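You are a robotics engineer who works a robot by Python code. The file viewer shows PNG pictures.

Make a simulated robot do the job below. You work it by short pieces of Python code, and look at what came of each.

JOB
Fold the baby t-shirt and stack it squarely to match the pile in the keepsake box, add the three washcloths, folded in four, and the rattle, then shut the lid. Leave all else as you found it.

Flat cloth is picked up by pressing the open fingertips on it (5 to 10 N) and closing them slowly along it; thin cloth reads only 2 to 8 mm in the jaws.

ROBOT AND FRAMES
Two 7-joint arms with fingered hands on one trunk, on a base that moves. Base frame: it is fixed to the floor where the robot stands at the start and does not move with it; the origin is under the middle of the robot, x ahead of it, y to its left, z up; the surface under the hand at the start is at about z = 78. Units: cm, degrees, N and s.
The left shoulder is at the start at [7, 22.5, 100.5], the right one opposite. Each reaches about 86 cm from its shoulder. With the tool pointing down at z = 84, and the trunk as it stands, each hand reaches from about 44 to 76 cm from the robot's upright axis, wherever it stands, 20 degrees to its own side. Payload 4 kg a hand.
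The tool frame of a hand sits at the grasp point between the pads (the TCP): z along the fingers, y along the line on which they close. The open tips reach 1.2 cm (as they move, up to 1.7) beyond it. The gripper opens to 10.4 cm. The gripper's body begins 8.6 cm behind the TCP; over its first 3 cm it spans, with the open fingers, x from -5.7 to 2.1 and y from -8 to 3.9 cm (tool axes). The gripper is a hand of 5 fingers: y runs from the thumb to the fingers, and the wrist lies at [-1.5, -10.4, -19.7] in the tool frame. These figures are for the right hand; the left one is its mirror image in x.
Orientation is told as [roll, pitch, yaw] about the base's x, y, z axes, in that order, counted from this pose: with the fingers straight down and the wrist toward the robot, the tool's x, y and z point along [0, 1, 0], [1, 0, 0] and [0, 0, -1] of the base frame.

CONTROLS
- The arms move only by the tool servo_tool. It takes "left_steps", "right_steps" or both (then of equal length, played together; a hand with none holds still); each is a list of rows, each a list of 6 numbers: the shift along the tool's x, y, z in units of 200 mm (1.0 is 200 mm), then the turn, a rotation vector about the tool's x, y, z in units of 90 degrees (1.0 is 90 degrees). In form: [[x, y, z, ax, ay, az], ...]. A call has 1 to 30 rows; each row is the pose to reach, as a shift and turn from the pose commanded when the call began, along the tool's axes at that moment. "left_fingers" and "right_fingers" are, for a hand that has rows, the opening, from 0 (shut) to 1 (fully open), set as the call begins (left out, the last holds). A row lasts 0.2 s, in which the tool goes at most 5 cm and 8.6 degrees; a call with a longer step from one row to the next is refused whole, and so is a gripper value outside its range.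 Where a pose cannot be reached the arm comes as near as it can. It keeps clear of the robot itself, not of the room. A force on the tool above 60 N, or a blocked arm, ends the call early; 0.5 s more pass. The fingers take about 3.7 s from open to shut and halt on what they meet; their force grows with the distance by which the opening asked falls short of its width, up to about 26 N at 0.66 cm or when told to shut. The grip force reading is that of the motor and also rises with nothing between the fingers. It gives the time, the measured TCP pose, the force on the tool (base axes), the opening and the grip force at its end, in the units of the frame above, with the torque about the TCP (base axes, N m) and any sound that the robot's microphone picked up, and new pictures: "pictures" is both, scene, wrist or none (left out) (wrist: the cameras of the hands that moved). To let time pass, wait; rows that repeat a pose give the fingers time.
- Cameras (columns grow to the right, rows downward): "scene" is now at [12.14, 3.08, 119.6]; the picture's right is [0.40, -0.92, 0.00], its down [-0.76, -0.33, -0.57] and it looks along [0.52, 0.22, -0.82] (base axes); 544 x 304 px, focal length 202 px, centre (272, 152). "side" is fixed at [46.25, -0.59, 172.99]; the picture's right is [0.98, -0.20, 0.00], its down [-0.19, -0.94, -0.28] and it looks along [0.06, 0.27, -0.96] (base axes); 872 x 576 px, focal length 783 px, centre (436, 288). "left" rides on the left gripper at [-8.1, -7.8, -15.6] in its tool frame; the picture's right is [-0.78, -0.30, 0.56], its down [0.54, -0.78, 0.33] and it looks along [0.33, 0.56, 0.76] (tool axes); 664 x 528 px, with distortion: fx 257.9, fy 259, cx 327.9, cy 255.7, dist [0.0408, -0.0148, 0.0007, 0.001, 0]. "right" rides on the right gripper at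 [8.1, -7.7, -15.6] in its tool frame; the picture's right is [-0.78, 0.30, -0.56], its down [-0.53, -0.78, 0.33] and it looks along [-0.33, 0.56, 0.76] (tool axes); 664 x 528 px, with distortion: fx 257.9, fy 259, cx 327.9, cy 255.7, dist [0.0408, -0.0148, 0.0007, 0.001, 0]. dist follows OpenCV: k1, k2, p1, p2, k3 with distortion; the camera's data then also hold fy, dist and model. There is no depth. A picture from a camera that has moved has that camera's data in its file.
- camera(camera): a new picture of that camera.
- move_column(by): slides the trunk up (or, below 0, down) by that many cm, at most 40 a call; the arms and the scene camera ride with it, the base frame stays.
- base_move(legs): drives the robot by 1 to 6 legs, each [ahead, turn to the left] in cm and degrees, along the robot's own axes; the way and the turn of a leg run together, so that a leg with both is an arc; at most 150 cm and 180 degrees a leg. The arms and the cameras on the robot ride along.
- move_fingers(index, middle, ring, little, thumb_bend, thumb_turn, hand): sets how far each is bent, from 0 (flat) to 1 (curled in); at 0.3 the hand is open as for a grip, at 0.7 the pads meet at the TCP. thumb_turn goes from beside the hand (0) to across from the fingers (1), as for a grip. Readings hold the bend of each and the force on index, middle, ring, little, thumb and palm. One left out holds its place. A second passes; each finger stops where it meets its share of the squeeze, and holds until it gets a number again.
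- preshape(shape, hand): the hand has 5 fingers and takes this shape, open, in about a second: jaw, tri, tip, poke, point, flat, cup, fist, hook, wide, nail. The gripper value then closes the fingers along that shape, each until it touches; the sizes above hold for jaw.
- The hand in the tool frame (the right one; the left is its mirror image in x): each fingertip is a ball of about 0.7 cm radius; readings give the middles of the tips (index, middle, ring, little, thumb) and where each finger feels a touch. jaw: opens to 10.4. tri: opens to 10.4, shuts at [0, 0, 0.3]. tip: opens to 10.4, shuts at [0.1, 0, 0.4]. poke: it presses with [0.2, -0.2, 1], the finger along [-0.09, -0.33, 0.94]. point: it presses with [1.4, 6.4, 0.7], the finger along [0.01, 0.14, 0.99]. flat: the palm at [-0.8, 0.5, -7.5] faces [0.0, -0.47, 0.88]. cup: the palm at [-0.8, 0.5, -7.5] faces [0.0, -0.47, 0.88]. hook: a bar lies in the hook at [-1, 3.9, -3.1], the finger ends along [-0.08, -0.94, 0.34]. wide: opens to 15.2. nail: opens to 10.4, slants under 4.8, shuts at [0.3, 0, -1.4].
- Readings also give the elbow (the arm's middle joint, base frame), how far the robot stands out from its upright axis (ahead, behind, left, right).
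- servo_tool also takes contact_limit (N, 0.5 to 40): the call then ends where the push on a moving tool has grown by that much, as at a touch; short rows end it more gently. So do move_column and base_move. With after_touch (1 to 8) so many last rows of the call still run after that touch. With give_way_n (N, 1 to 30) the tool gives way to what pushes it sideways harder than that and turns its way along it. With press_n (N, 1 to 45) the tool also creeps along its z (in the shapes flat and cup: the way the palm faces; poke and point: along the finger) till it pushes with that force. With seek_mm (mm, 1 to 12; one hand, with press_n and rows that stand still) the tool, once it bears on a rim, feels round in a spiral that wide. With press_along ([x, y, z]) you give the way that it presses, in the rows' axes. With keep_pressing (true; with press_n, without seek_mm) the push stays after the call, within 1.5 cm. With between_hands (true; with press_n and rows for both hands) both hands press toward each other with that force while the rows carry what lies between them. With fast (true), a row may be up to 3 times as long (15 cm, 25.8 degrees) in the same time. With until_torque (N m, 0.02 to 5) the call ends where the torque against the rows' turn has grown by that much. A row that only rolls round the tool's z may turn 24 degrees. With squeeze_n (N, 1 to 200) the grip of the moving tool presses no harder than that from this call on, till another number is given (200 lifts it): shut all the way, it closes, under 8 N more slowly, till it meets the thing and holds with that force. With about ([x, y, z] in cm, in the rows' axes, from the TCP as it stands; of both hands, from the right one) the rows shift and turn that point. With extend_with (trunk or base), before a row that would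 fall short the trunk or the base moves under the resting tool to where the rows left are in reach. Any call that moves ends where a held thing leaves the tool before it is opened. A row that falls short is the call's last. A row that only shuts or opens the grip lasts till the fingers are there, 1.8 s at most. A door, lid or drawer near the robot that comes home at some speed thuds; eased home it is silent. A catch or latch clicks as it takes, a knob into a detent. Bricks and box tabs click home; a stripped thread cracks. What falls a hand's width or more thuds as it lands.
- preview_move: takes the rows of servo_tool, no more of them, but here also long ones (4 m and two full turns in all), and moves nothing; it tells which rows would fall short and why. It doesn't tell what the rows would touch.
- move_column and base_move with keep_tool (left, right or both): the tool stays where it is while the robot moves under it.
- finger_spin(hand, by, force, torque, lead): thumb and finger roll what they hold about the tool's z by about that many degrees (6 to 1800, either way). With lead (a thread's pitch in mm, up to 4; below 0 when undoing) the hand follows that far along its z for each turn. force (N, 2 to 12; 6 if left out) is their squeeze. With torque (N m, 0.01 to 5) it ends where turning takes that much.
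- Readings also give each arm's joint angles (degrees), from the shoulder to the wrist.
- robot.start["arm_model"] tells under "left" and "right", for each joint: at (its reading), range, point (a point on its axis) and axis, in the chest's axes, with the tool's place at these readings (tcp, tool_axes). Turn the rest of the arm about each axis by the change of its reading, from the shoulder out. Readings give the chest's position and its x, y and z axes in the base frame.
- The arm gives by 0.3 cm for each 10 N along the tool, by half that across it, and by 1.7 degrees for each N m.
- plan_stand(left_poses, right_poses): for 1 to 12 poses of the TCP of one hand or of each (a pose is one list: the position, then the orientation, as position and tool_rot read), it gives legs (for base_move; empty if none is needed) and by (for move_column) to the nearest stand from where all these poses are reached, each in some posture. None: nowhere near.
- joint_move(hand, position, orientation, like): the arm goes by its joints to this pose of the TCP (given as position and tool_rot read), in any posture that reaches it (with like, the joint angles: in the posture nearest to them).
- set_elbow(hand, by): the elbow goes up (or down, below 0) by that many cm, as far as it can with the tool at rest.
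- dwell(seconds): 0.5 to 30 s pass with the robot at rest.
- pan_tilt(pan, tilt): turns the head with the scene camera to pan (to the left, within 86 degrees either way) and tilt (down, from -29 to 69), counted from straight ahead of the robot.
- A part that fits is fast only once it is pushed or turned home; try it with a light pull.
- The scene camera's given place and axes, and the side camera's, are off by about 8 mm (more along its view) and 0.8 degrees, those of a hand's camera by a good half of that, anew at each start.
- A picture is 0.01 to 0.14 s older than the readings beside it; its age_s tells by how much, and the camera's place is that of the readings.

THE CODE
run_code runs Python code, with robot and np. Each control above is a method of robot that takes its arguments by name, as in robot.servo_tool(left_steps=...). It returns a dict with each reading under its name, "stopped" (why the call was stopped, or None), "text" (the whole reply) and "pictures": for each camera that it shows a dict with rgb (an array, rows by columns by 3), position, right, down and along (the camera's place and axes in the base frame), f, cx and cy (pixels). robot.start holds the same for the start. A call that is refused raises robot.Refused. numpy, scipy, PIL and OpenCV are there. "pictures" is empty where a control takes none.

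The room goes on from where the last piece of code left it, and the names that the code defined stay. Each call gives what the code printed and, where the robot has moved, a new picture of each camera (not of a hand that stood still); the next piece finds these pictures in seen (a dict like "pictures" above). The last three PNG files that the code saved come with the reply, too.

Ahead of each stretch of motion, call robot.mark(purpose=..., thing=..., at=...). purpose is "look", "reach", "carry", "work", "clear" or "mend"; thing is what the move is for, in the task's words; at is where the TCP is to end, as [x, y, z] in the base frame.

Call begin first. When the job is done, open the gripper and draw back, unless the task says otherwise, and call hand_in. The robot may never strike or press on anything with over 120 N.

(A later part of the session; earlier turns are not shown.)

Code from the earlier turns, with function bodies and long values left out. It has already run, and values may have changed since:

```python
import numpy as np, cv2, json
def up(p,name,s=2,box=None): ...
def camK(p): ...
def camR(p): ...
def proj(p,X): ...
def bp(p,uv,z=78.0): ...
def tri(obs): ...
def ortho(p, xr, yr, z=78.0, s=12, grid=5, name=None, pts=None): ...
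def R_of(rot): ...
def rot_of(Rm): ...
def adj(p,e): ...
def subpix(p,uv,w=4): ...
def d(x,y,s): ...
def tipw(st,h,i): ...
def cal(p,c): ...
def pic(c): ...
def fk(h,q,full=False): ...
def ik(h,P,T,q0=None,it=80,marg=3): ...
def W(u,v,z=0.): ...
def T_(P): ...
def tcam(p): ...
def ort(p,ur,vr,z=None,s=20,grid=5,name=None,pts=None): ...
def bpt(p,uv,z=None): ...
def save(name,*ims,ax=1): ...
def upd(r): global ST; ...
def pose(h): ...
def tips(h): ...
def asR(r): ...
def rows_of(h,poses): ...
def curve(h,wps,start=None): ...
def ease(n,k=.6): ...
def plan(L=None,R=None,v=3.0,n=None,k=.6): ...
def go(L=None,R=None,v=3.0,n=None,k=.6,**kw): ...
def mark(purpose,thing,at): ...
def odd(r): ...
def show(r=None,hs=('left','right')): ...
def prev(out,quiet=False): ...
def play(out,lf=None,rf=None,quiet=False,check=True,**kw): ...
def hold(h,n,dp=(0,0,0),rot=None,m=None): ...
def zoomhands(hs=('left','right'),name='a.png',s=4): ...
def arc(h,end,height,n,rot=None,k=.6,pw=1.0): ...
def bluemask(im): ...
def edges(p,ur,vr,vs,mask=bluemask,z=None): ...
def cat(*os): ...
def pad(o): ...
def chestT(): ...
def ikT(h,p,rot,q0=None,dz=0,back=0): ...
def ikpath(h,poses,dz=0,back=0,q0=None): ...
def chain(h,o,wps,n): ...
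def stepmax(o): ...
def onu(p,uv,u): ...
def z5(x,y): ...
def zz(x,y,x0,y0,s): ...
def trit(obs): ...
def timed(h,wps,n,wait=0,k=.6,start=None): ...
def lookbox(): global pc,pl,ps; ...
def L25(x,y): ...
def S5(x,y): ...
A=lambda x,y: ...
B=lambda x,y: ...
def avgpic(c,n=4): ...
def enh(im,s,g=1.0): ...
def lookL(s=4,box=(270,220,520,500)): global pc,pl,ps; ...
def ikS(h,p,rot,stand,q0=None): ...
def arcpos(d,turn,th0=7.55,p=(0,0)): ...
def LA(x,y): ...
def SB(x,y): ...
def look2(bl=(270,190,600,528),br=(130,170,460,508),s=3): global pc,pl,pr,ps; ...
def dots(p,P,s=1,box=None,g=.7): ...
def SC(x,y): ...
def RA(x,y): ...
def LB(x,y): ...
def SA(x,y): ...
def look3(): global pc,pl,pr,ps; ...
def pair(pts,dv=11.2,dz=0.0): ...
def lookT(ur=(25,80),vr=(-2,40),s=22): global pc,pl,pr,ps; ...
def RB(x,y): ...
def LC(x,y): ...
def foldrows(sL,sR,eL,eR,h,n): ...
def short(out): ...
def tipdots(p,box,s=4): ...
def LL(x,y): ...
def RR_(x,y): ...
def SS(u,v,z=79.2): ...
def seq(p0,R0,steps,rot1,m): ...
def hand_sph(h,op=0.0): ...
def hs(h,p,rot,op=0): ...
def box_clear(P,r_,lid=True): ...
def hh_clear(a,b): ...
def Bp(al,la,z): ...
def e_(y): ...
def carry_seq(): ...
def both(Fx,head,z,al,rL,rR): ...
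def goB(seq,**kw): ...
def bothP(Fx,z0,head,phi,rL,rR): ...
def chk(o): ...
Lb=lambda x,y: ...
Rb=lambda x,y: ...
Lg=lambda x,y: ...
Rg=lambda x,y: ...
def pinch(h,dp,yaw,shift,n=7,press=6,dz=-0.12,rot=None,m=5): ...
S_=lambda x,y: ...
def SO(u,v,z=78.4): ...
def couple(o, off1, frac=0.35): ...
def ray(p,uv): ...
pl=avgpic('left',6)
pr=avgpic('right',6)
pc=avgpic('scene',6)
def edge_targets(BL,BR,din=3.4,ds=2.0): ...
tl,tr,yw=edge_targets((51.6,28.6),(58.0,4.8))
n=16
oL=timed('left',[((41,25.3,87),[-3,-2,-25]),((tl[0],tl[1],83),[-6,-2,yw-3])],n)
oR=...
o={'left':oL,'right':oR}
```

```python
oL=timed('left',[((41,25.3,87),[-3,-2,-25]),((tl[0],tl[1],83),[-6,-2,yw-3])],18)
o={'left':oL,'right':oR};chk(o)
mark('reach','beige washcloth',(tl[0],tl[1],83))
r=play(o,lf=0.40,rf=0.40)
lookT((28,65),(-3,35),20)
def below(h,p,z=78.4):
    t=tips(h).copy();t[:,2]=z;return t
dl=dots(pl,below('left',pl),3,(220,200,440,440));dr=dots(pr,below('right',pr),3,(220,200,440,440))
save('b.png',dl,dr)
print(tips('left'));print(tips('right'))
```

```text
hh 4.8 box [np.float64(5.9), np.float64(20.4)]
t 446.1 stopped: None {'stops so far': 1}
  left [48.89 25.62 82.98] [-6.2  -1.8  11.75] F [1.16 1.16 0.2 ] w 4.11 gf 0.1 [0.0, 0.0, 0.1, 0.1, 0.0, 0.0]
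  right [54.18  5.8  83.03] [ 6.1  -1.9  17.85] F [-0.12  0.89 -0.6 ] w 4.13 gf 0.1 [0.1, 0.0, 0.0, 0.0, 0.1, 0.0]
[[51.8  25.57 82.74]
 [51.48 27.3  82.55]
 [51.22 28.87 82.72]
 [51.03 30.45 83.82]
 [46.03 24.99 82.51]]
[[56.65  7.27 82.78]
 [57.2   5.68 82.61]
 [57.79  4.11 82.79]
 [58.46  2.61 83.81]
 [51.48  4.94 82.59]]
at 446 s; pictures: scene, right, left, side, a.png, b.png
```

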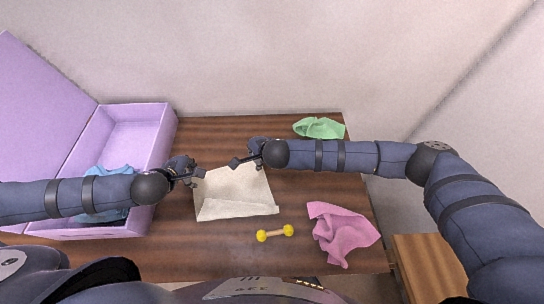

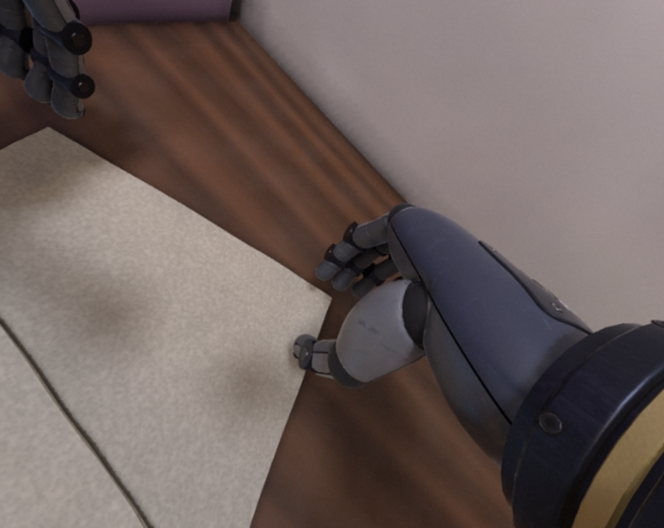

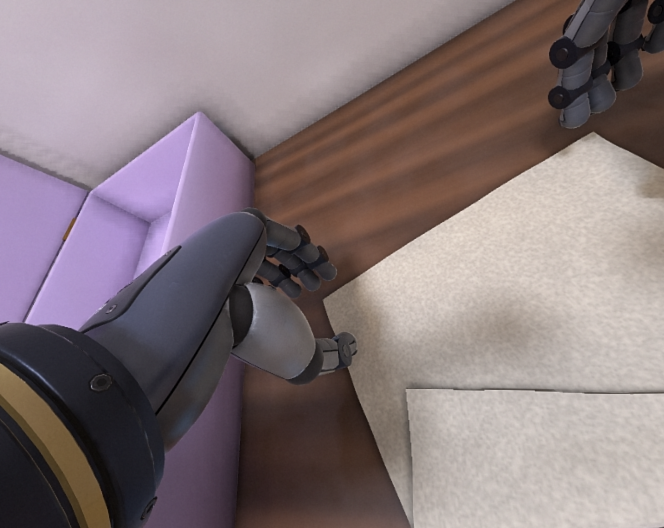

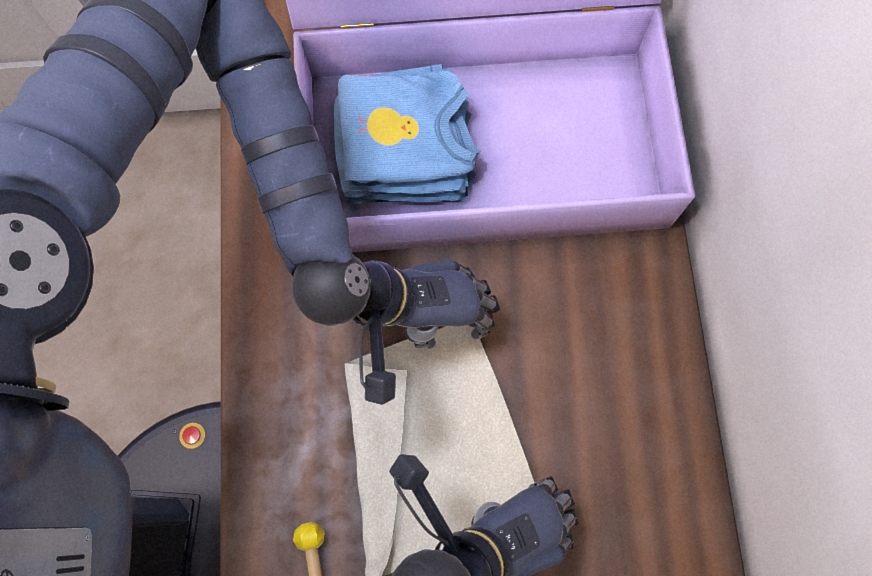

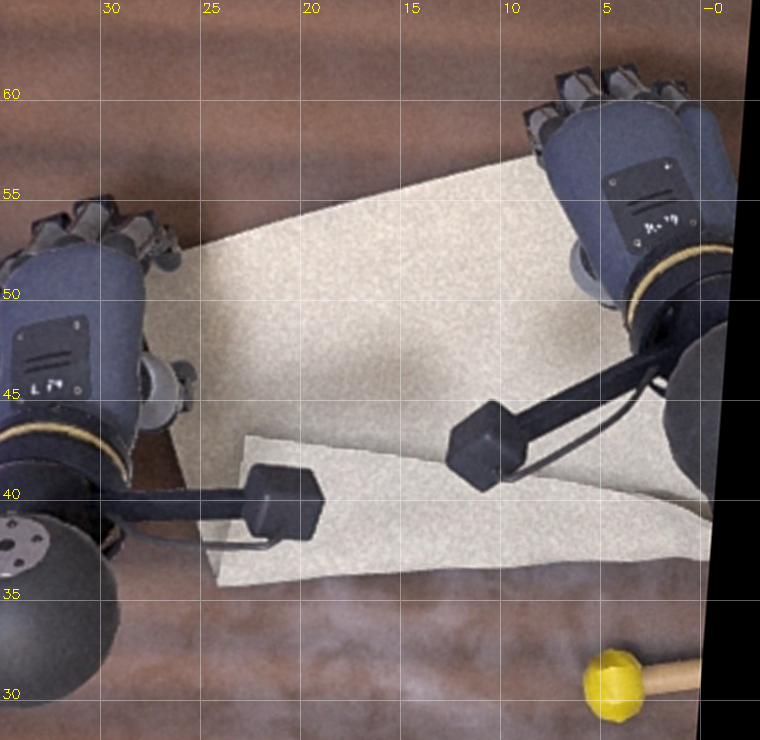

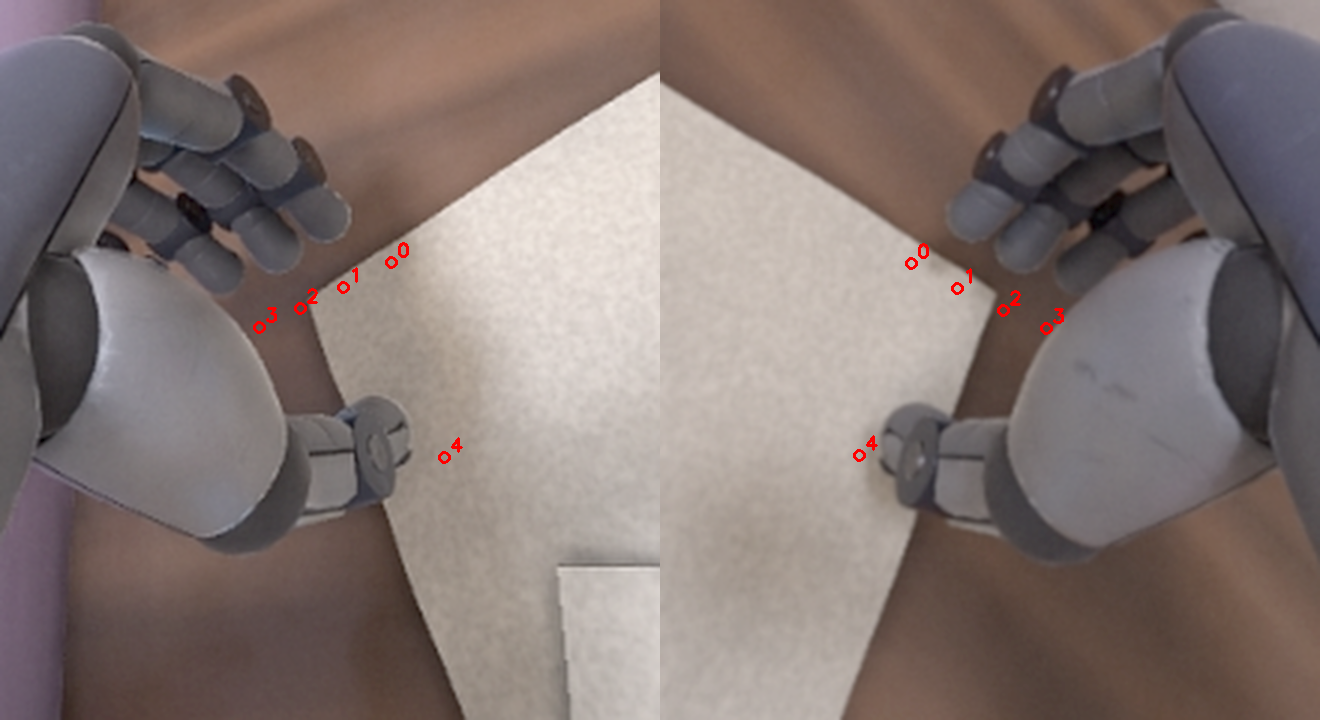

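```python
def two(fl,fr): return {'left':fl,'right':fr}
nn=e_(15)
mark('reach','beige washcloth',(48.7,25.7,79.3))
r=play(two(hold('left',4,(-0.15,0,-3.0),m=4),hold('right',4,(0,0,-3.05),m=4)),quiet=True)
r=play(two(hold('left',5),hold('right',5)),press_n=8.5,check=False)
print(tips('left')[[0,1,2,4],2],tips('right')[[0,1,2,4],2])
```

```text
t 448.7 stopped: None {'stops so far': 1}
  left [48.74 25.49 79.34] [-6.1  -1.9  11.55] F [-0.12  2.41  9.9 ] w 4.1 gf 0.0 [0.0, 0.0, 0.1, 0.1, 0.0, 0.0]
  right [54.15  5.95 79.44] [ 6.1  -1.9  17.85] F [0.53 0.57 7.8 ] w 4.18 gf 0.0 [0.0, 0.0, 0.0, 0.0, 0.1, 0.0]
[79.1  78.91 79.09 78.91] [79.13 79.02 79.2  79.  ]
at 449 s; pictures: scene, right, left, side
```

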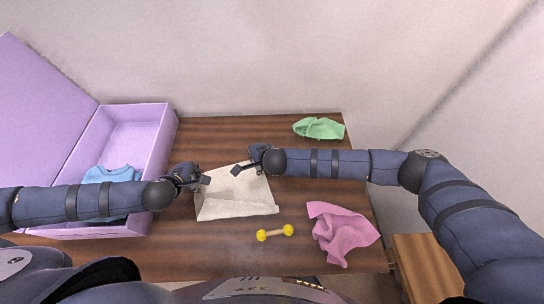

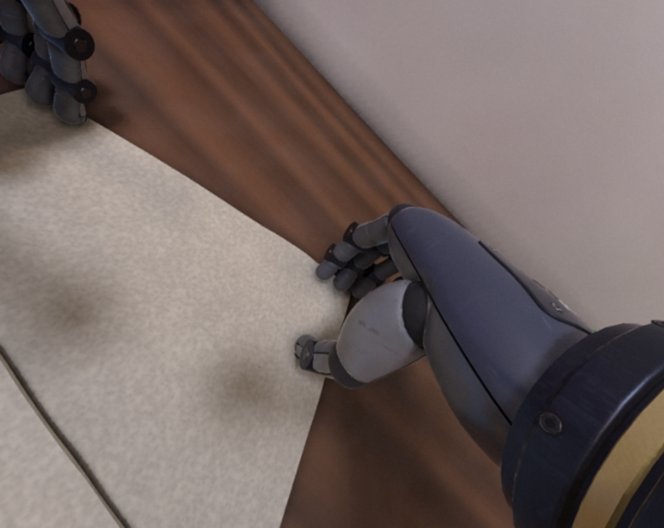

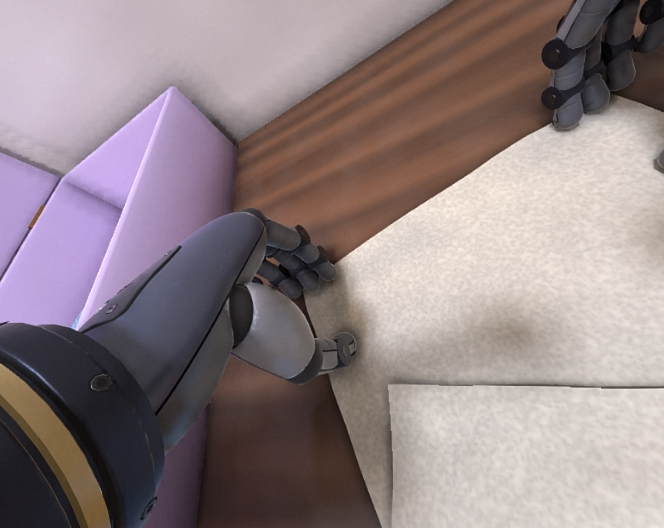

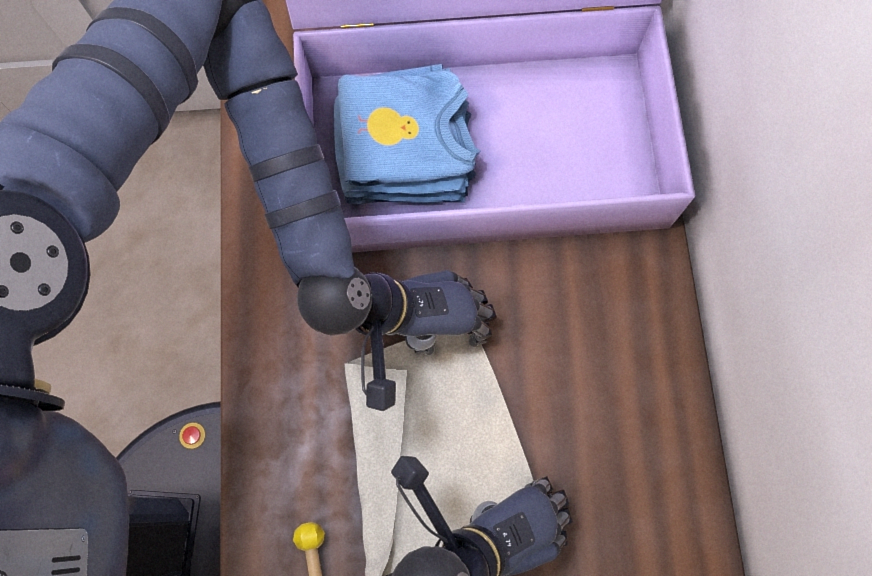

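```python
sh=np.array([-1.0*nn[0],-1.0*nn[1],-0.1])
mark('work','beige washcloth',(47.8,25.3,79.3))
r=play(two(hold('left',11,sh,rot=[-5,-4.5,12],m=8),hold('right',11,sh,rot=[5,-4.5,18],m=8)),lf=0,rf=0,check=False)
print(tips('left'));print(tips('right'))
pl=pic('left');pr=pic('right')
save('b.png',dots(pl,tips('left')[:1]*0,3,(220,200,440,440)),dots(pr,tips('left')[:1]*0,3,(220,200,440,440)))
```

```text
t 451.4 stopped: None {'stops so far': 1}
  left [47.77 25.21 79.32] [-5.1  -4.6  12.15] F [1.4 2.4 9.7] w 0.0 gf 25.7 [0.0, 0.0, 0.0, 0.0, 0.0, 0.0]
  right [53.15  5.78 79.5 ] [ 5.2  -4.9  17.95] F [ 2.    0.16 10.  ] w 0.0 gf 25.9 [0.1, 0.1, 0.1, 0.1, 0.0, 0.0]
[[48.51 24.68 78.95]
 [48.2  26.28 78.87]
 [47.17 27.93 79.03]
 [47.   29.45 80.14]
 [46.81 24.88 78.93]]
[[53.07  6.58 79.17]
 [53.87  4.96 79.1 ]
 [53.98  3.21 79.3 ]
 [54.66  1.68 80.33]
 [51.91  5.49 79.09]]
at 451 s; pictures: scene, right, left, side, b.png
```

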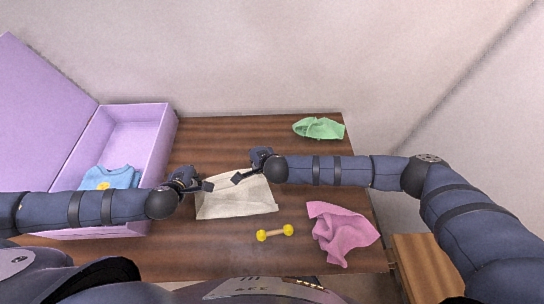

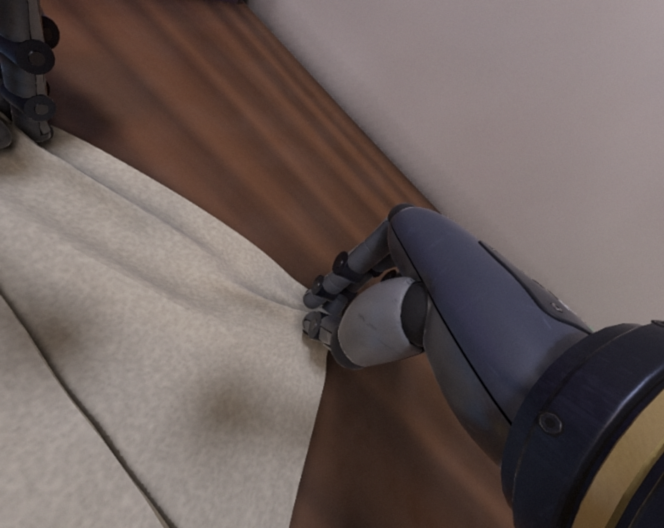

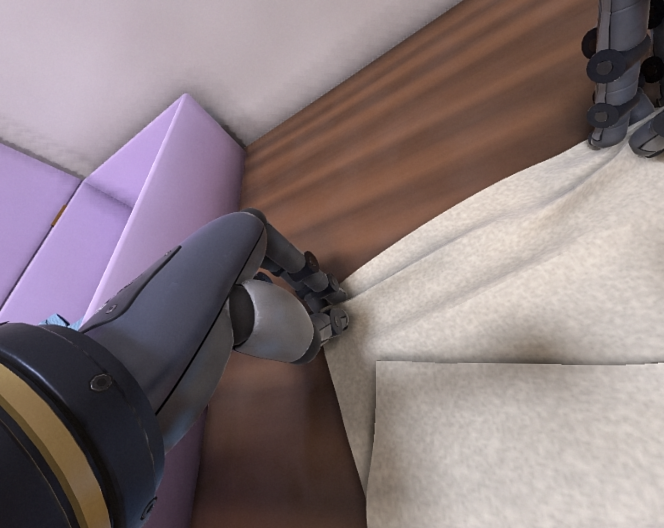

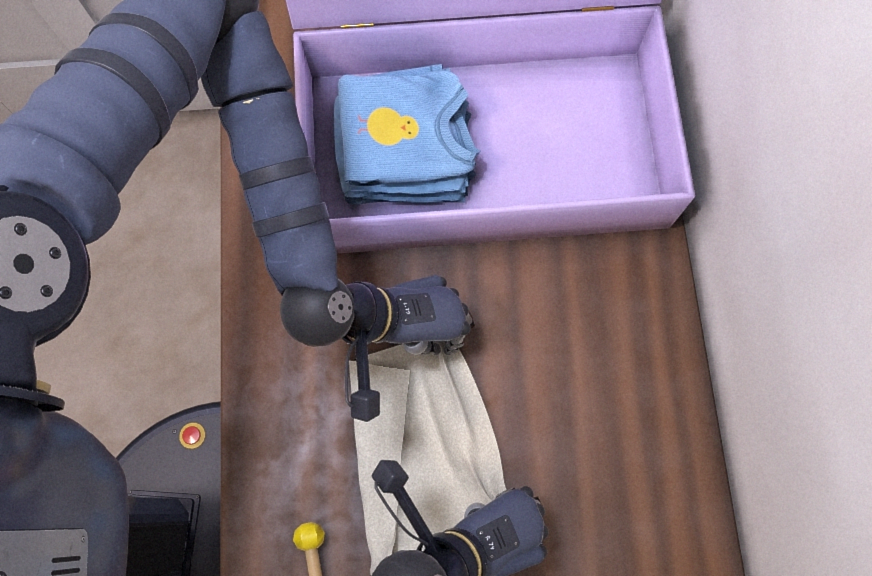

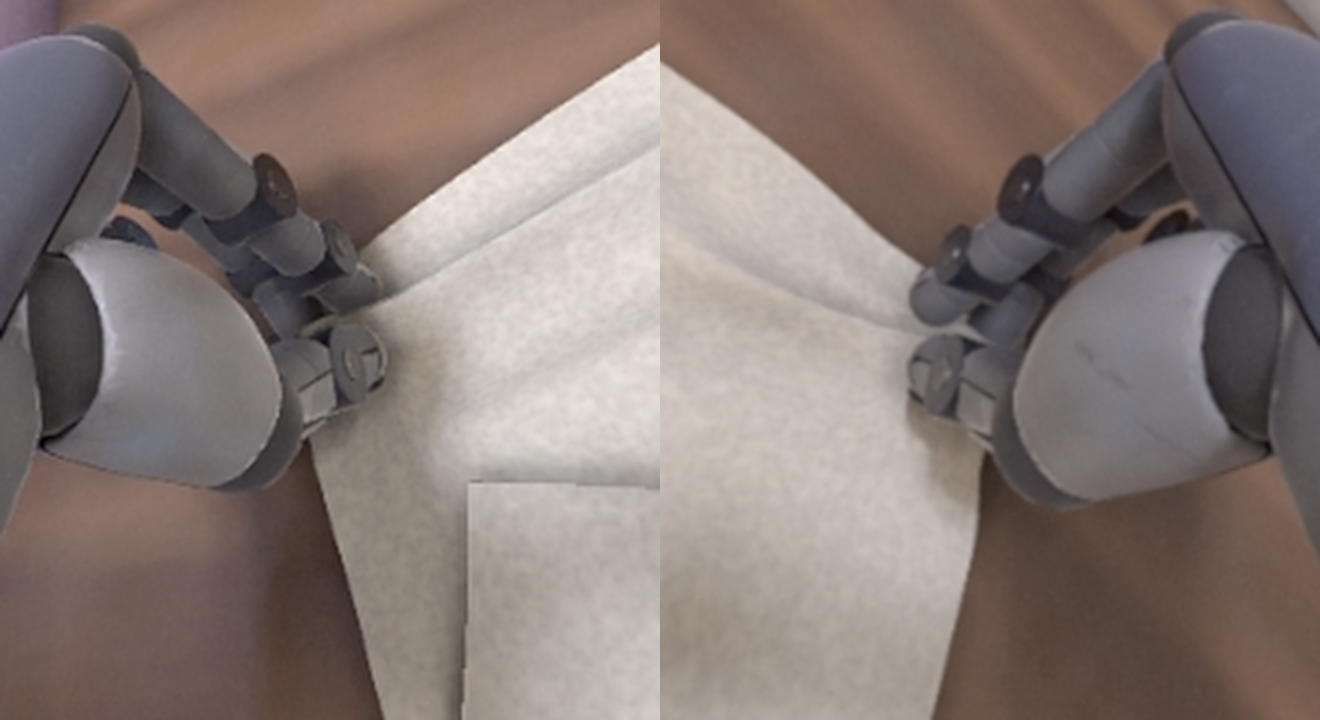

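```python
def pair(cs,yaws,half,rotL,rotR,n,k=0.6):
    # cs: waypoints of the mid point; yaws: direction of the normal of the hand line
    L=[];R=[]
    for c,y,rl,rr in zip(cs,yaws,rotL,rotR):
        e=np.array([-np.sin(np.radians(y)),np.cos(np.radians(y)),0])
        L.append((np.array(c)+half*e,rl));R.append((np.array(c)-half*e,rr))
    oL=timed('left',L,n,k=k);oR=timed('right',R,n,k=k)
    # keep the spacing exact and the hands level
    out={'left':[],'right':[]}
    for a,b in zip(oL,oR):
        m=(a[0]+b[0])/2;d=a[0]-b[0];d[2]=0;d*=half/np.linalg.norm(d)
        out['left'].append((m+d,)+tuple(a[1:]));out['right'].append((m-d,)+tuple(b[1:]))
    return out
o=pair([(51.5,15.3,84),(56,14.5,94),(62,13.5,103)],[14,8,0],10.05,[[-6,-8,10],[-7,-16,3],[-7,-22,-6]],[[6,-8,18],[7,-16,13],[7,-22,6]],16)
chk(o);print(short(o))
mark('work','beige washcloth',(62,23.5,103))
r=play(o)
print(tips('left')[[0,1,4]],tips('right')[[0,1,4]])
lookT((30,80),(-3,35),16)
save('b.png',enh(pc['rgb'],2))
```

```text
hh 4.0 box [np.float64(6.4), np.float64(15.2)]
OK
t 455.1 stopped: None {'stops so far': 1}
  left [ 62.09  23.64 102.56] [ -6.9  -22.1   -6.15] F [ 0.83  0.61 -1.5 ] w 0.0 gf 25.3 [0.0, 0.0, 0.1, 0.0, 0.0, 0.1]
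  right [ 62.11   3.44 102.26] [  6.9  -21.8    6.15] F [ 0.56  1.08 -2.4 ] w 0.0 gf 26.2 [0.0, 0.0, 0.0, 0.0, 0.0, 0.1]
[[ 62.52  22.91 102.31]
 [ 62.92  24.6  102.15]
 [ 61.25  23.58 101.86]] [[ 62.38   4.23 102.1 ]
 [ 62.86   2.81 101.82]
 [ 61.11   3.42 101.54]]
at 456 s; pictures: scene, right, left, side, a.png, b.png
```

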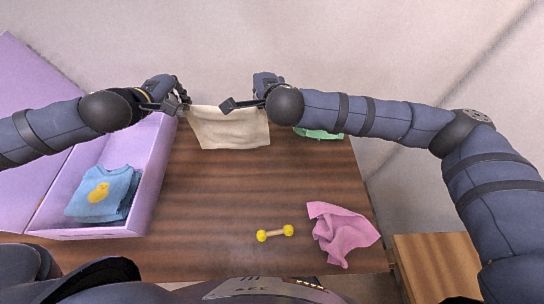

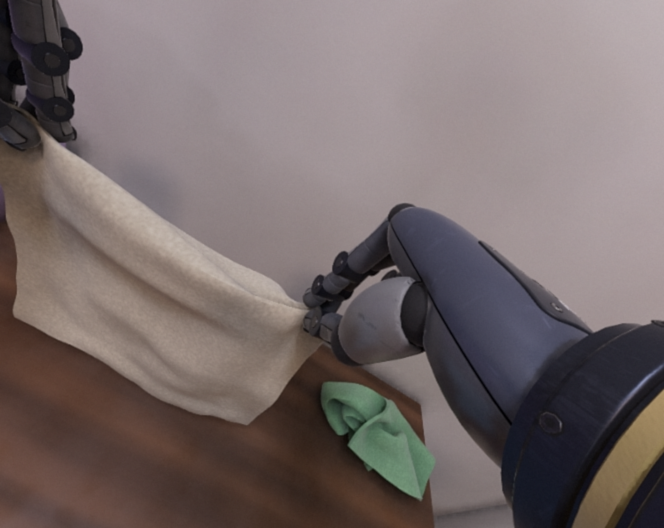

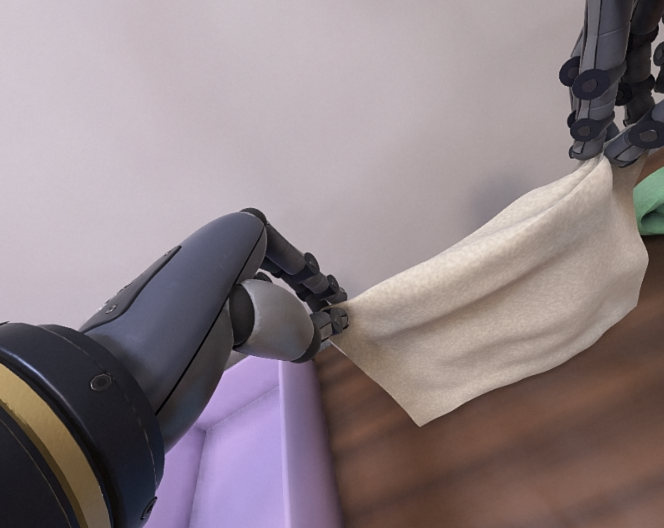

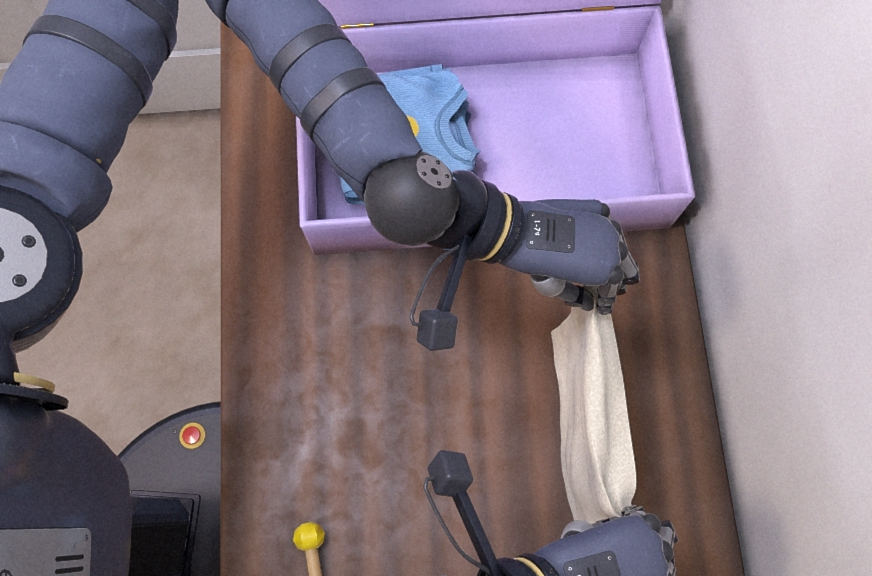

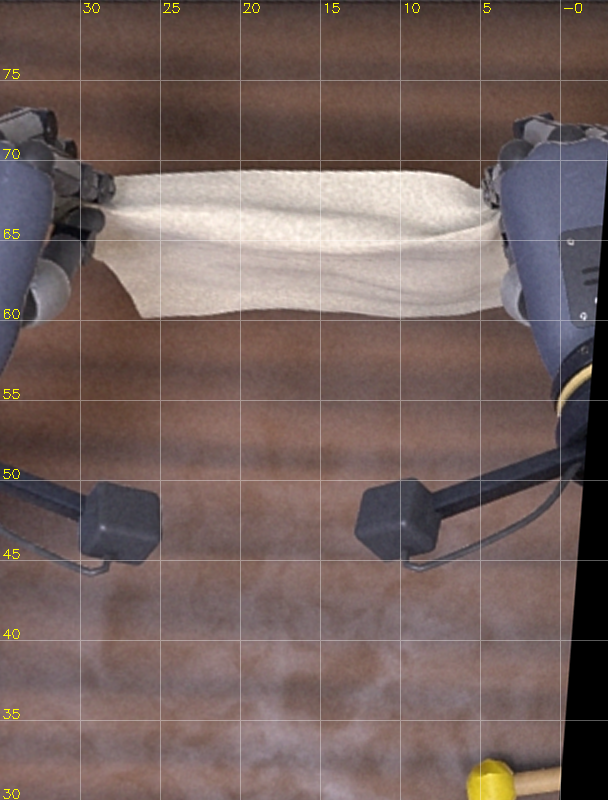

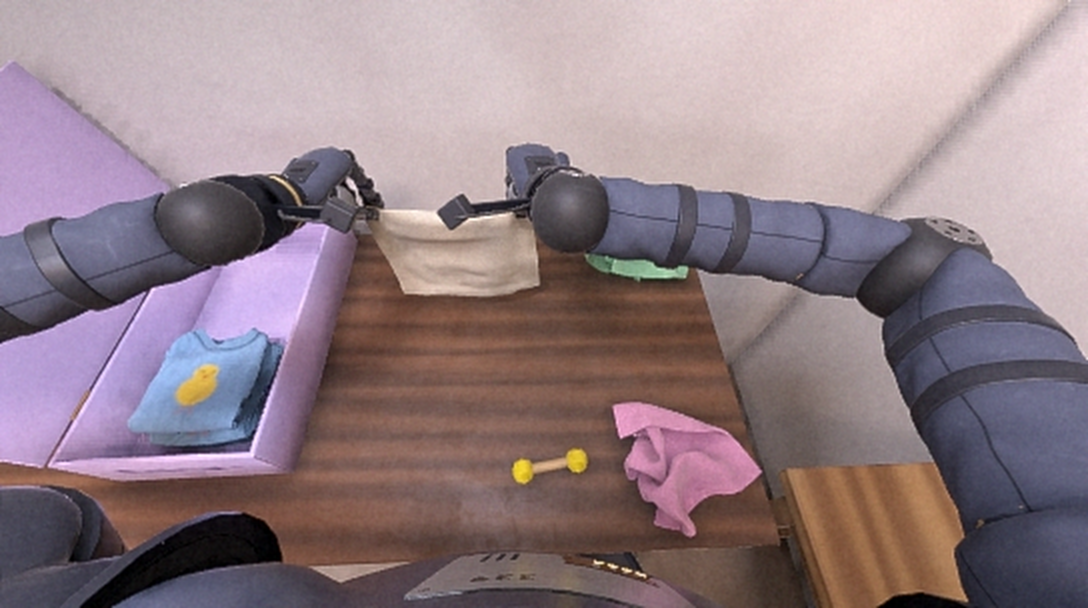

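```python
print('BL',trit([(pl,(419,426)),(pr,(15,317)),(pc,(202.5,147)),SO(60.1,26.1,78.2)]))
print('BR',trit([(pr,(247,424)),(pl,(637,305)),(pc,(270,142.5))]))
L=[((62,13.5,98.2)),((57,13.5,93.7)),((47.5,13.5,87.2))]
o=pair(L,[0,0,0],10.15,[[-7,-22,-6]]*3,[[7,-22,6]]*3,13)
chk(o);print(short(o));print(np.round([q[0] for q in o['left']],1).tolist())
```

```text
BL (array([59.79, 24.55, 83.89]), [[5.4, 1.5], [-6.2, -3.2], [-0.9, 0.6], [5.0, 2.3]])
BR (array([61.69,  0.73, 82.18]), [[0.8, -3.3], [2.1, -1.9], [-0.3, 1.0]])
hh 7.1 box [np.float64(9.7), np.float64(15.1)]
OK
[[62.1, 23.7, 101.4], [62.1, 23.7, 100.0], [62.0, 23.7, 98.5], [61.5, 23.6, 97.0], [59.9, 23.6, 95.6], [57.8, 23.6, 94.2], [56.0, 23.6, 92.8], [54.2, 23.6, 91.5], [52.5, 23.6, 90.3], [50.9, 23.6, 89.2], [49.5, 23.6, 88.4], [48.3, 23.6, 87.7], [47.5, 23.6, 87.2]]
at 457 s; pictures: scene, side
```

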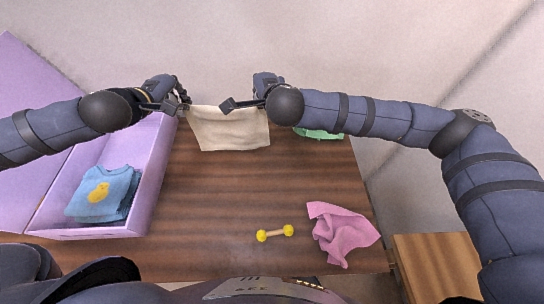

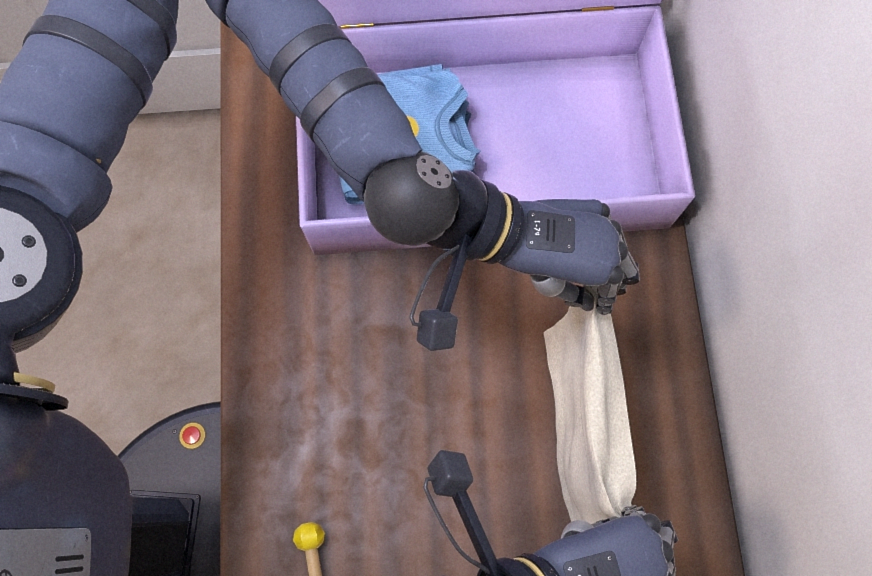

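```python
o=pair([(62,13.5,97.6),(57,13.5,92.8),(47,13.5,85.8)],[0,0,0],10.15,[[-7,-22,-6]]*3,[[7,-22,6]]*3,14)
mark('work','beige washcloth',(47,23.6,85.8))
r=play(o)
lookT((35,70),(-3,35),20)
up(pl,'b.png',2,(220,100,664,528))
```

```text
t 460.6 stopped: None {'stops so far': 1}
  left [46.85 23.53 85.82] [ -6.8  -21.8   -5.85] F [1.16 1.16 1.  ] w 0.0 gf 26.3 [0.0, 0.0, 0.0, 0.0, 0.1, 0.0]
  right [46.99  3.34 85.79] [  6.8  -21.8    6.25] F [ 0.54  1.99 -2.3 ] w 0.0 gf 26.5 [0.0, 0.0, 0.0, 0.1, 0.0, 0.0]
at 461 s; pictures: scene, right, left, side, a.png, b.png
```

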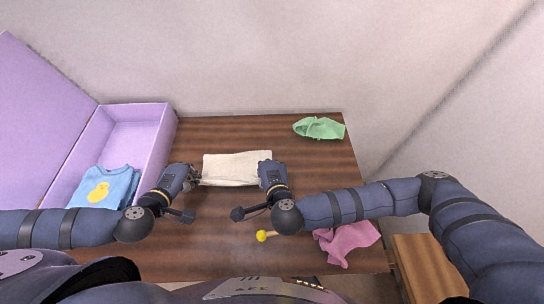

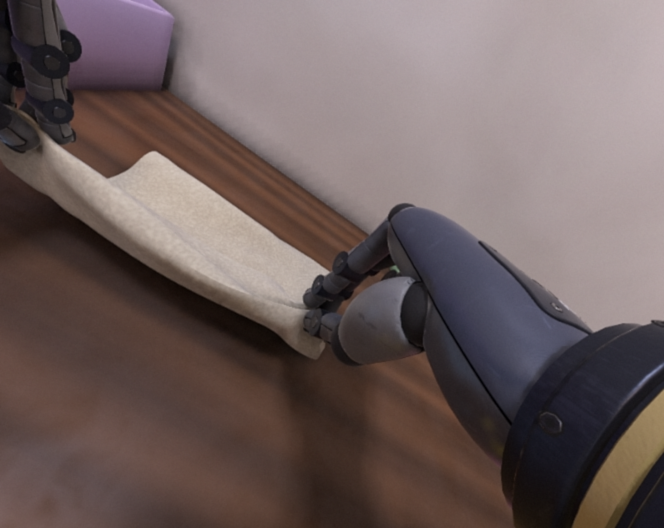

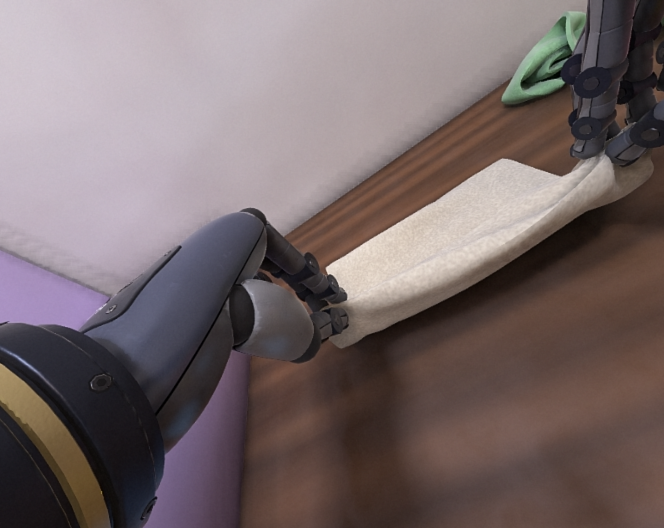

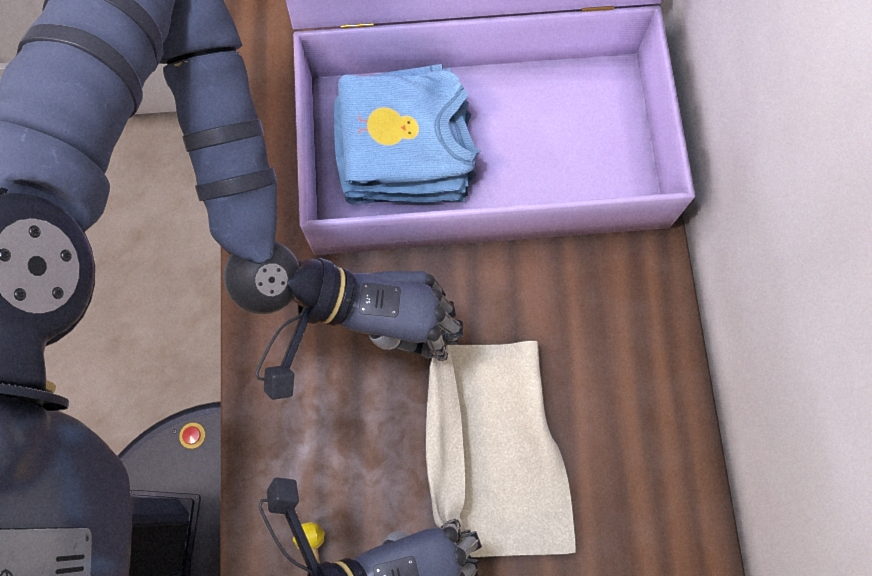

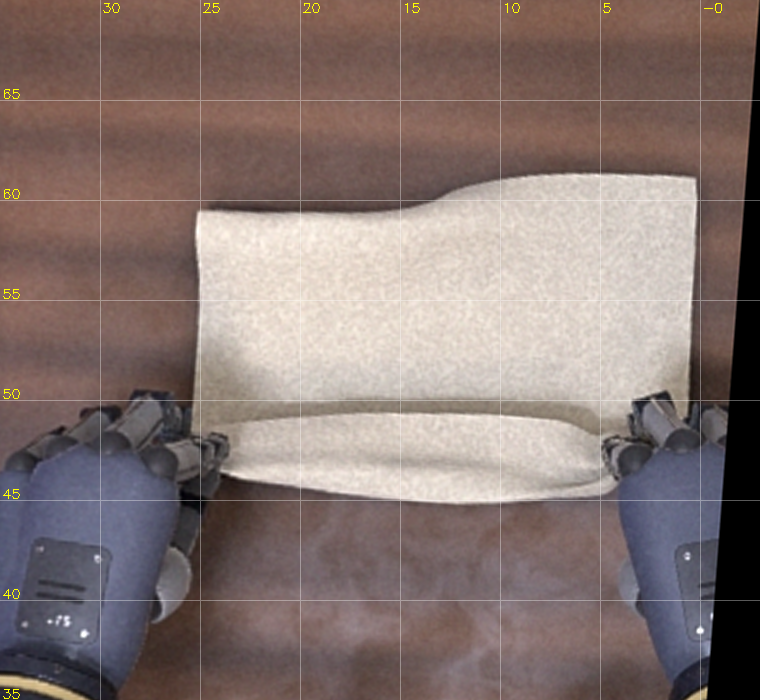

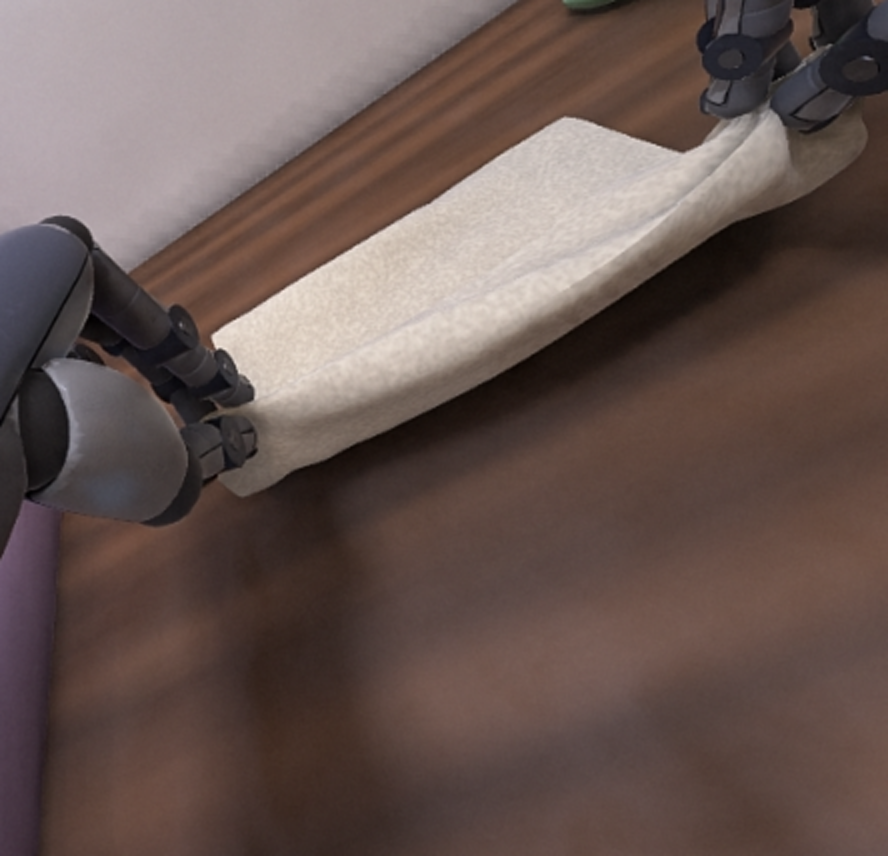

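```python
o=pair([(51.5,13.2,85.5),(55.2,12.9,83.4),(56.8,12.7,81.1)],[0,0,0],10.2,[[-7,-20,-6],[-7,-17,-6],[-7,-14,-6]],[[7,-20,6],[7,-17,6],[7,-14,6]],9)
mark('work','beige washcloth',(56.8,22.9,81.1))
r=play(o)
lookT((40,70),(-3,32),24)
up(pl,'b.png',2,(220,100,664,528));up(pr,'c.png',2,(0,100,444,528))
```

```text
t 462.8 stopped: None {'stops so far': 1}
  left [56.86 22.91 81.09] [ -7.3  -14.1   -6.05] F [-0.07  1.3   0.9 ] w 0.0 gf 26.4 [0.0, 0.1, 0.1, 0.0, 0.1, 0.0]
  right [56.88  2.51 81.23] [  7.4  -14.3    5.65] F [ 0.55  1.18 -1.2 ] w 0.0 gf 25.8 [0.0, 0.0, 0.0, 0.1, 0.0, 0.1]
at 463 s; pictures: scene, right, left, side, a.png, b.png, c.png
```

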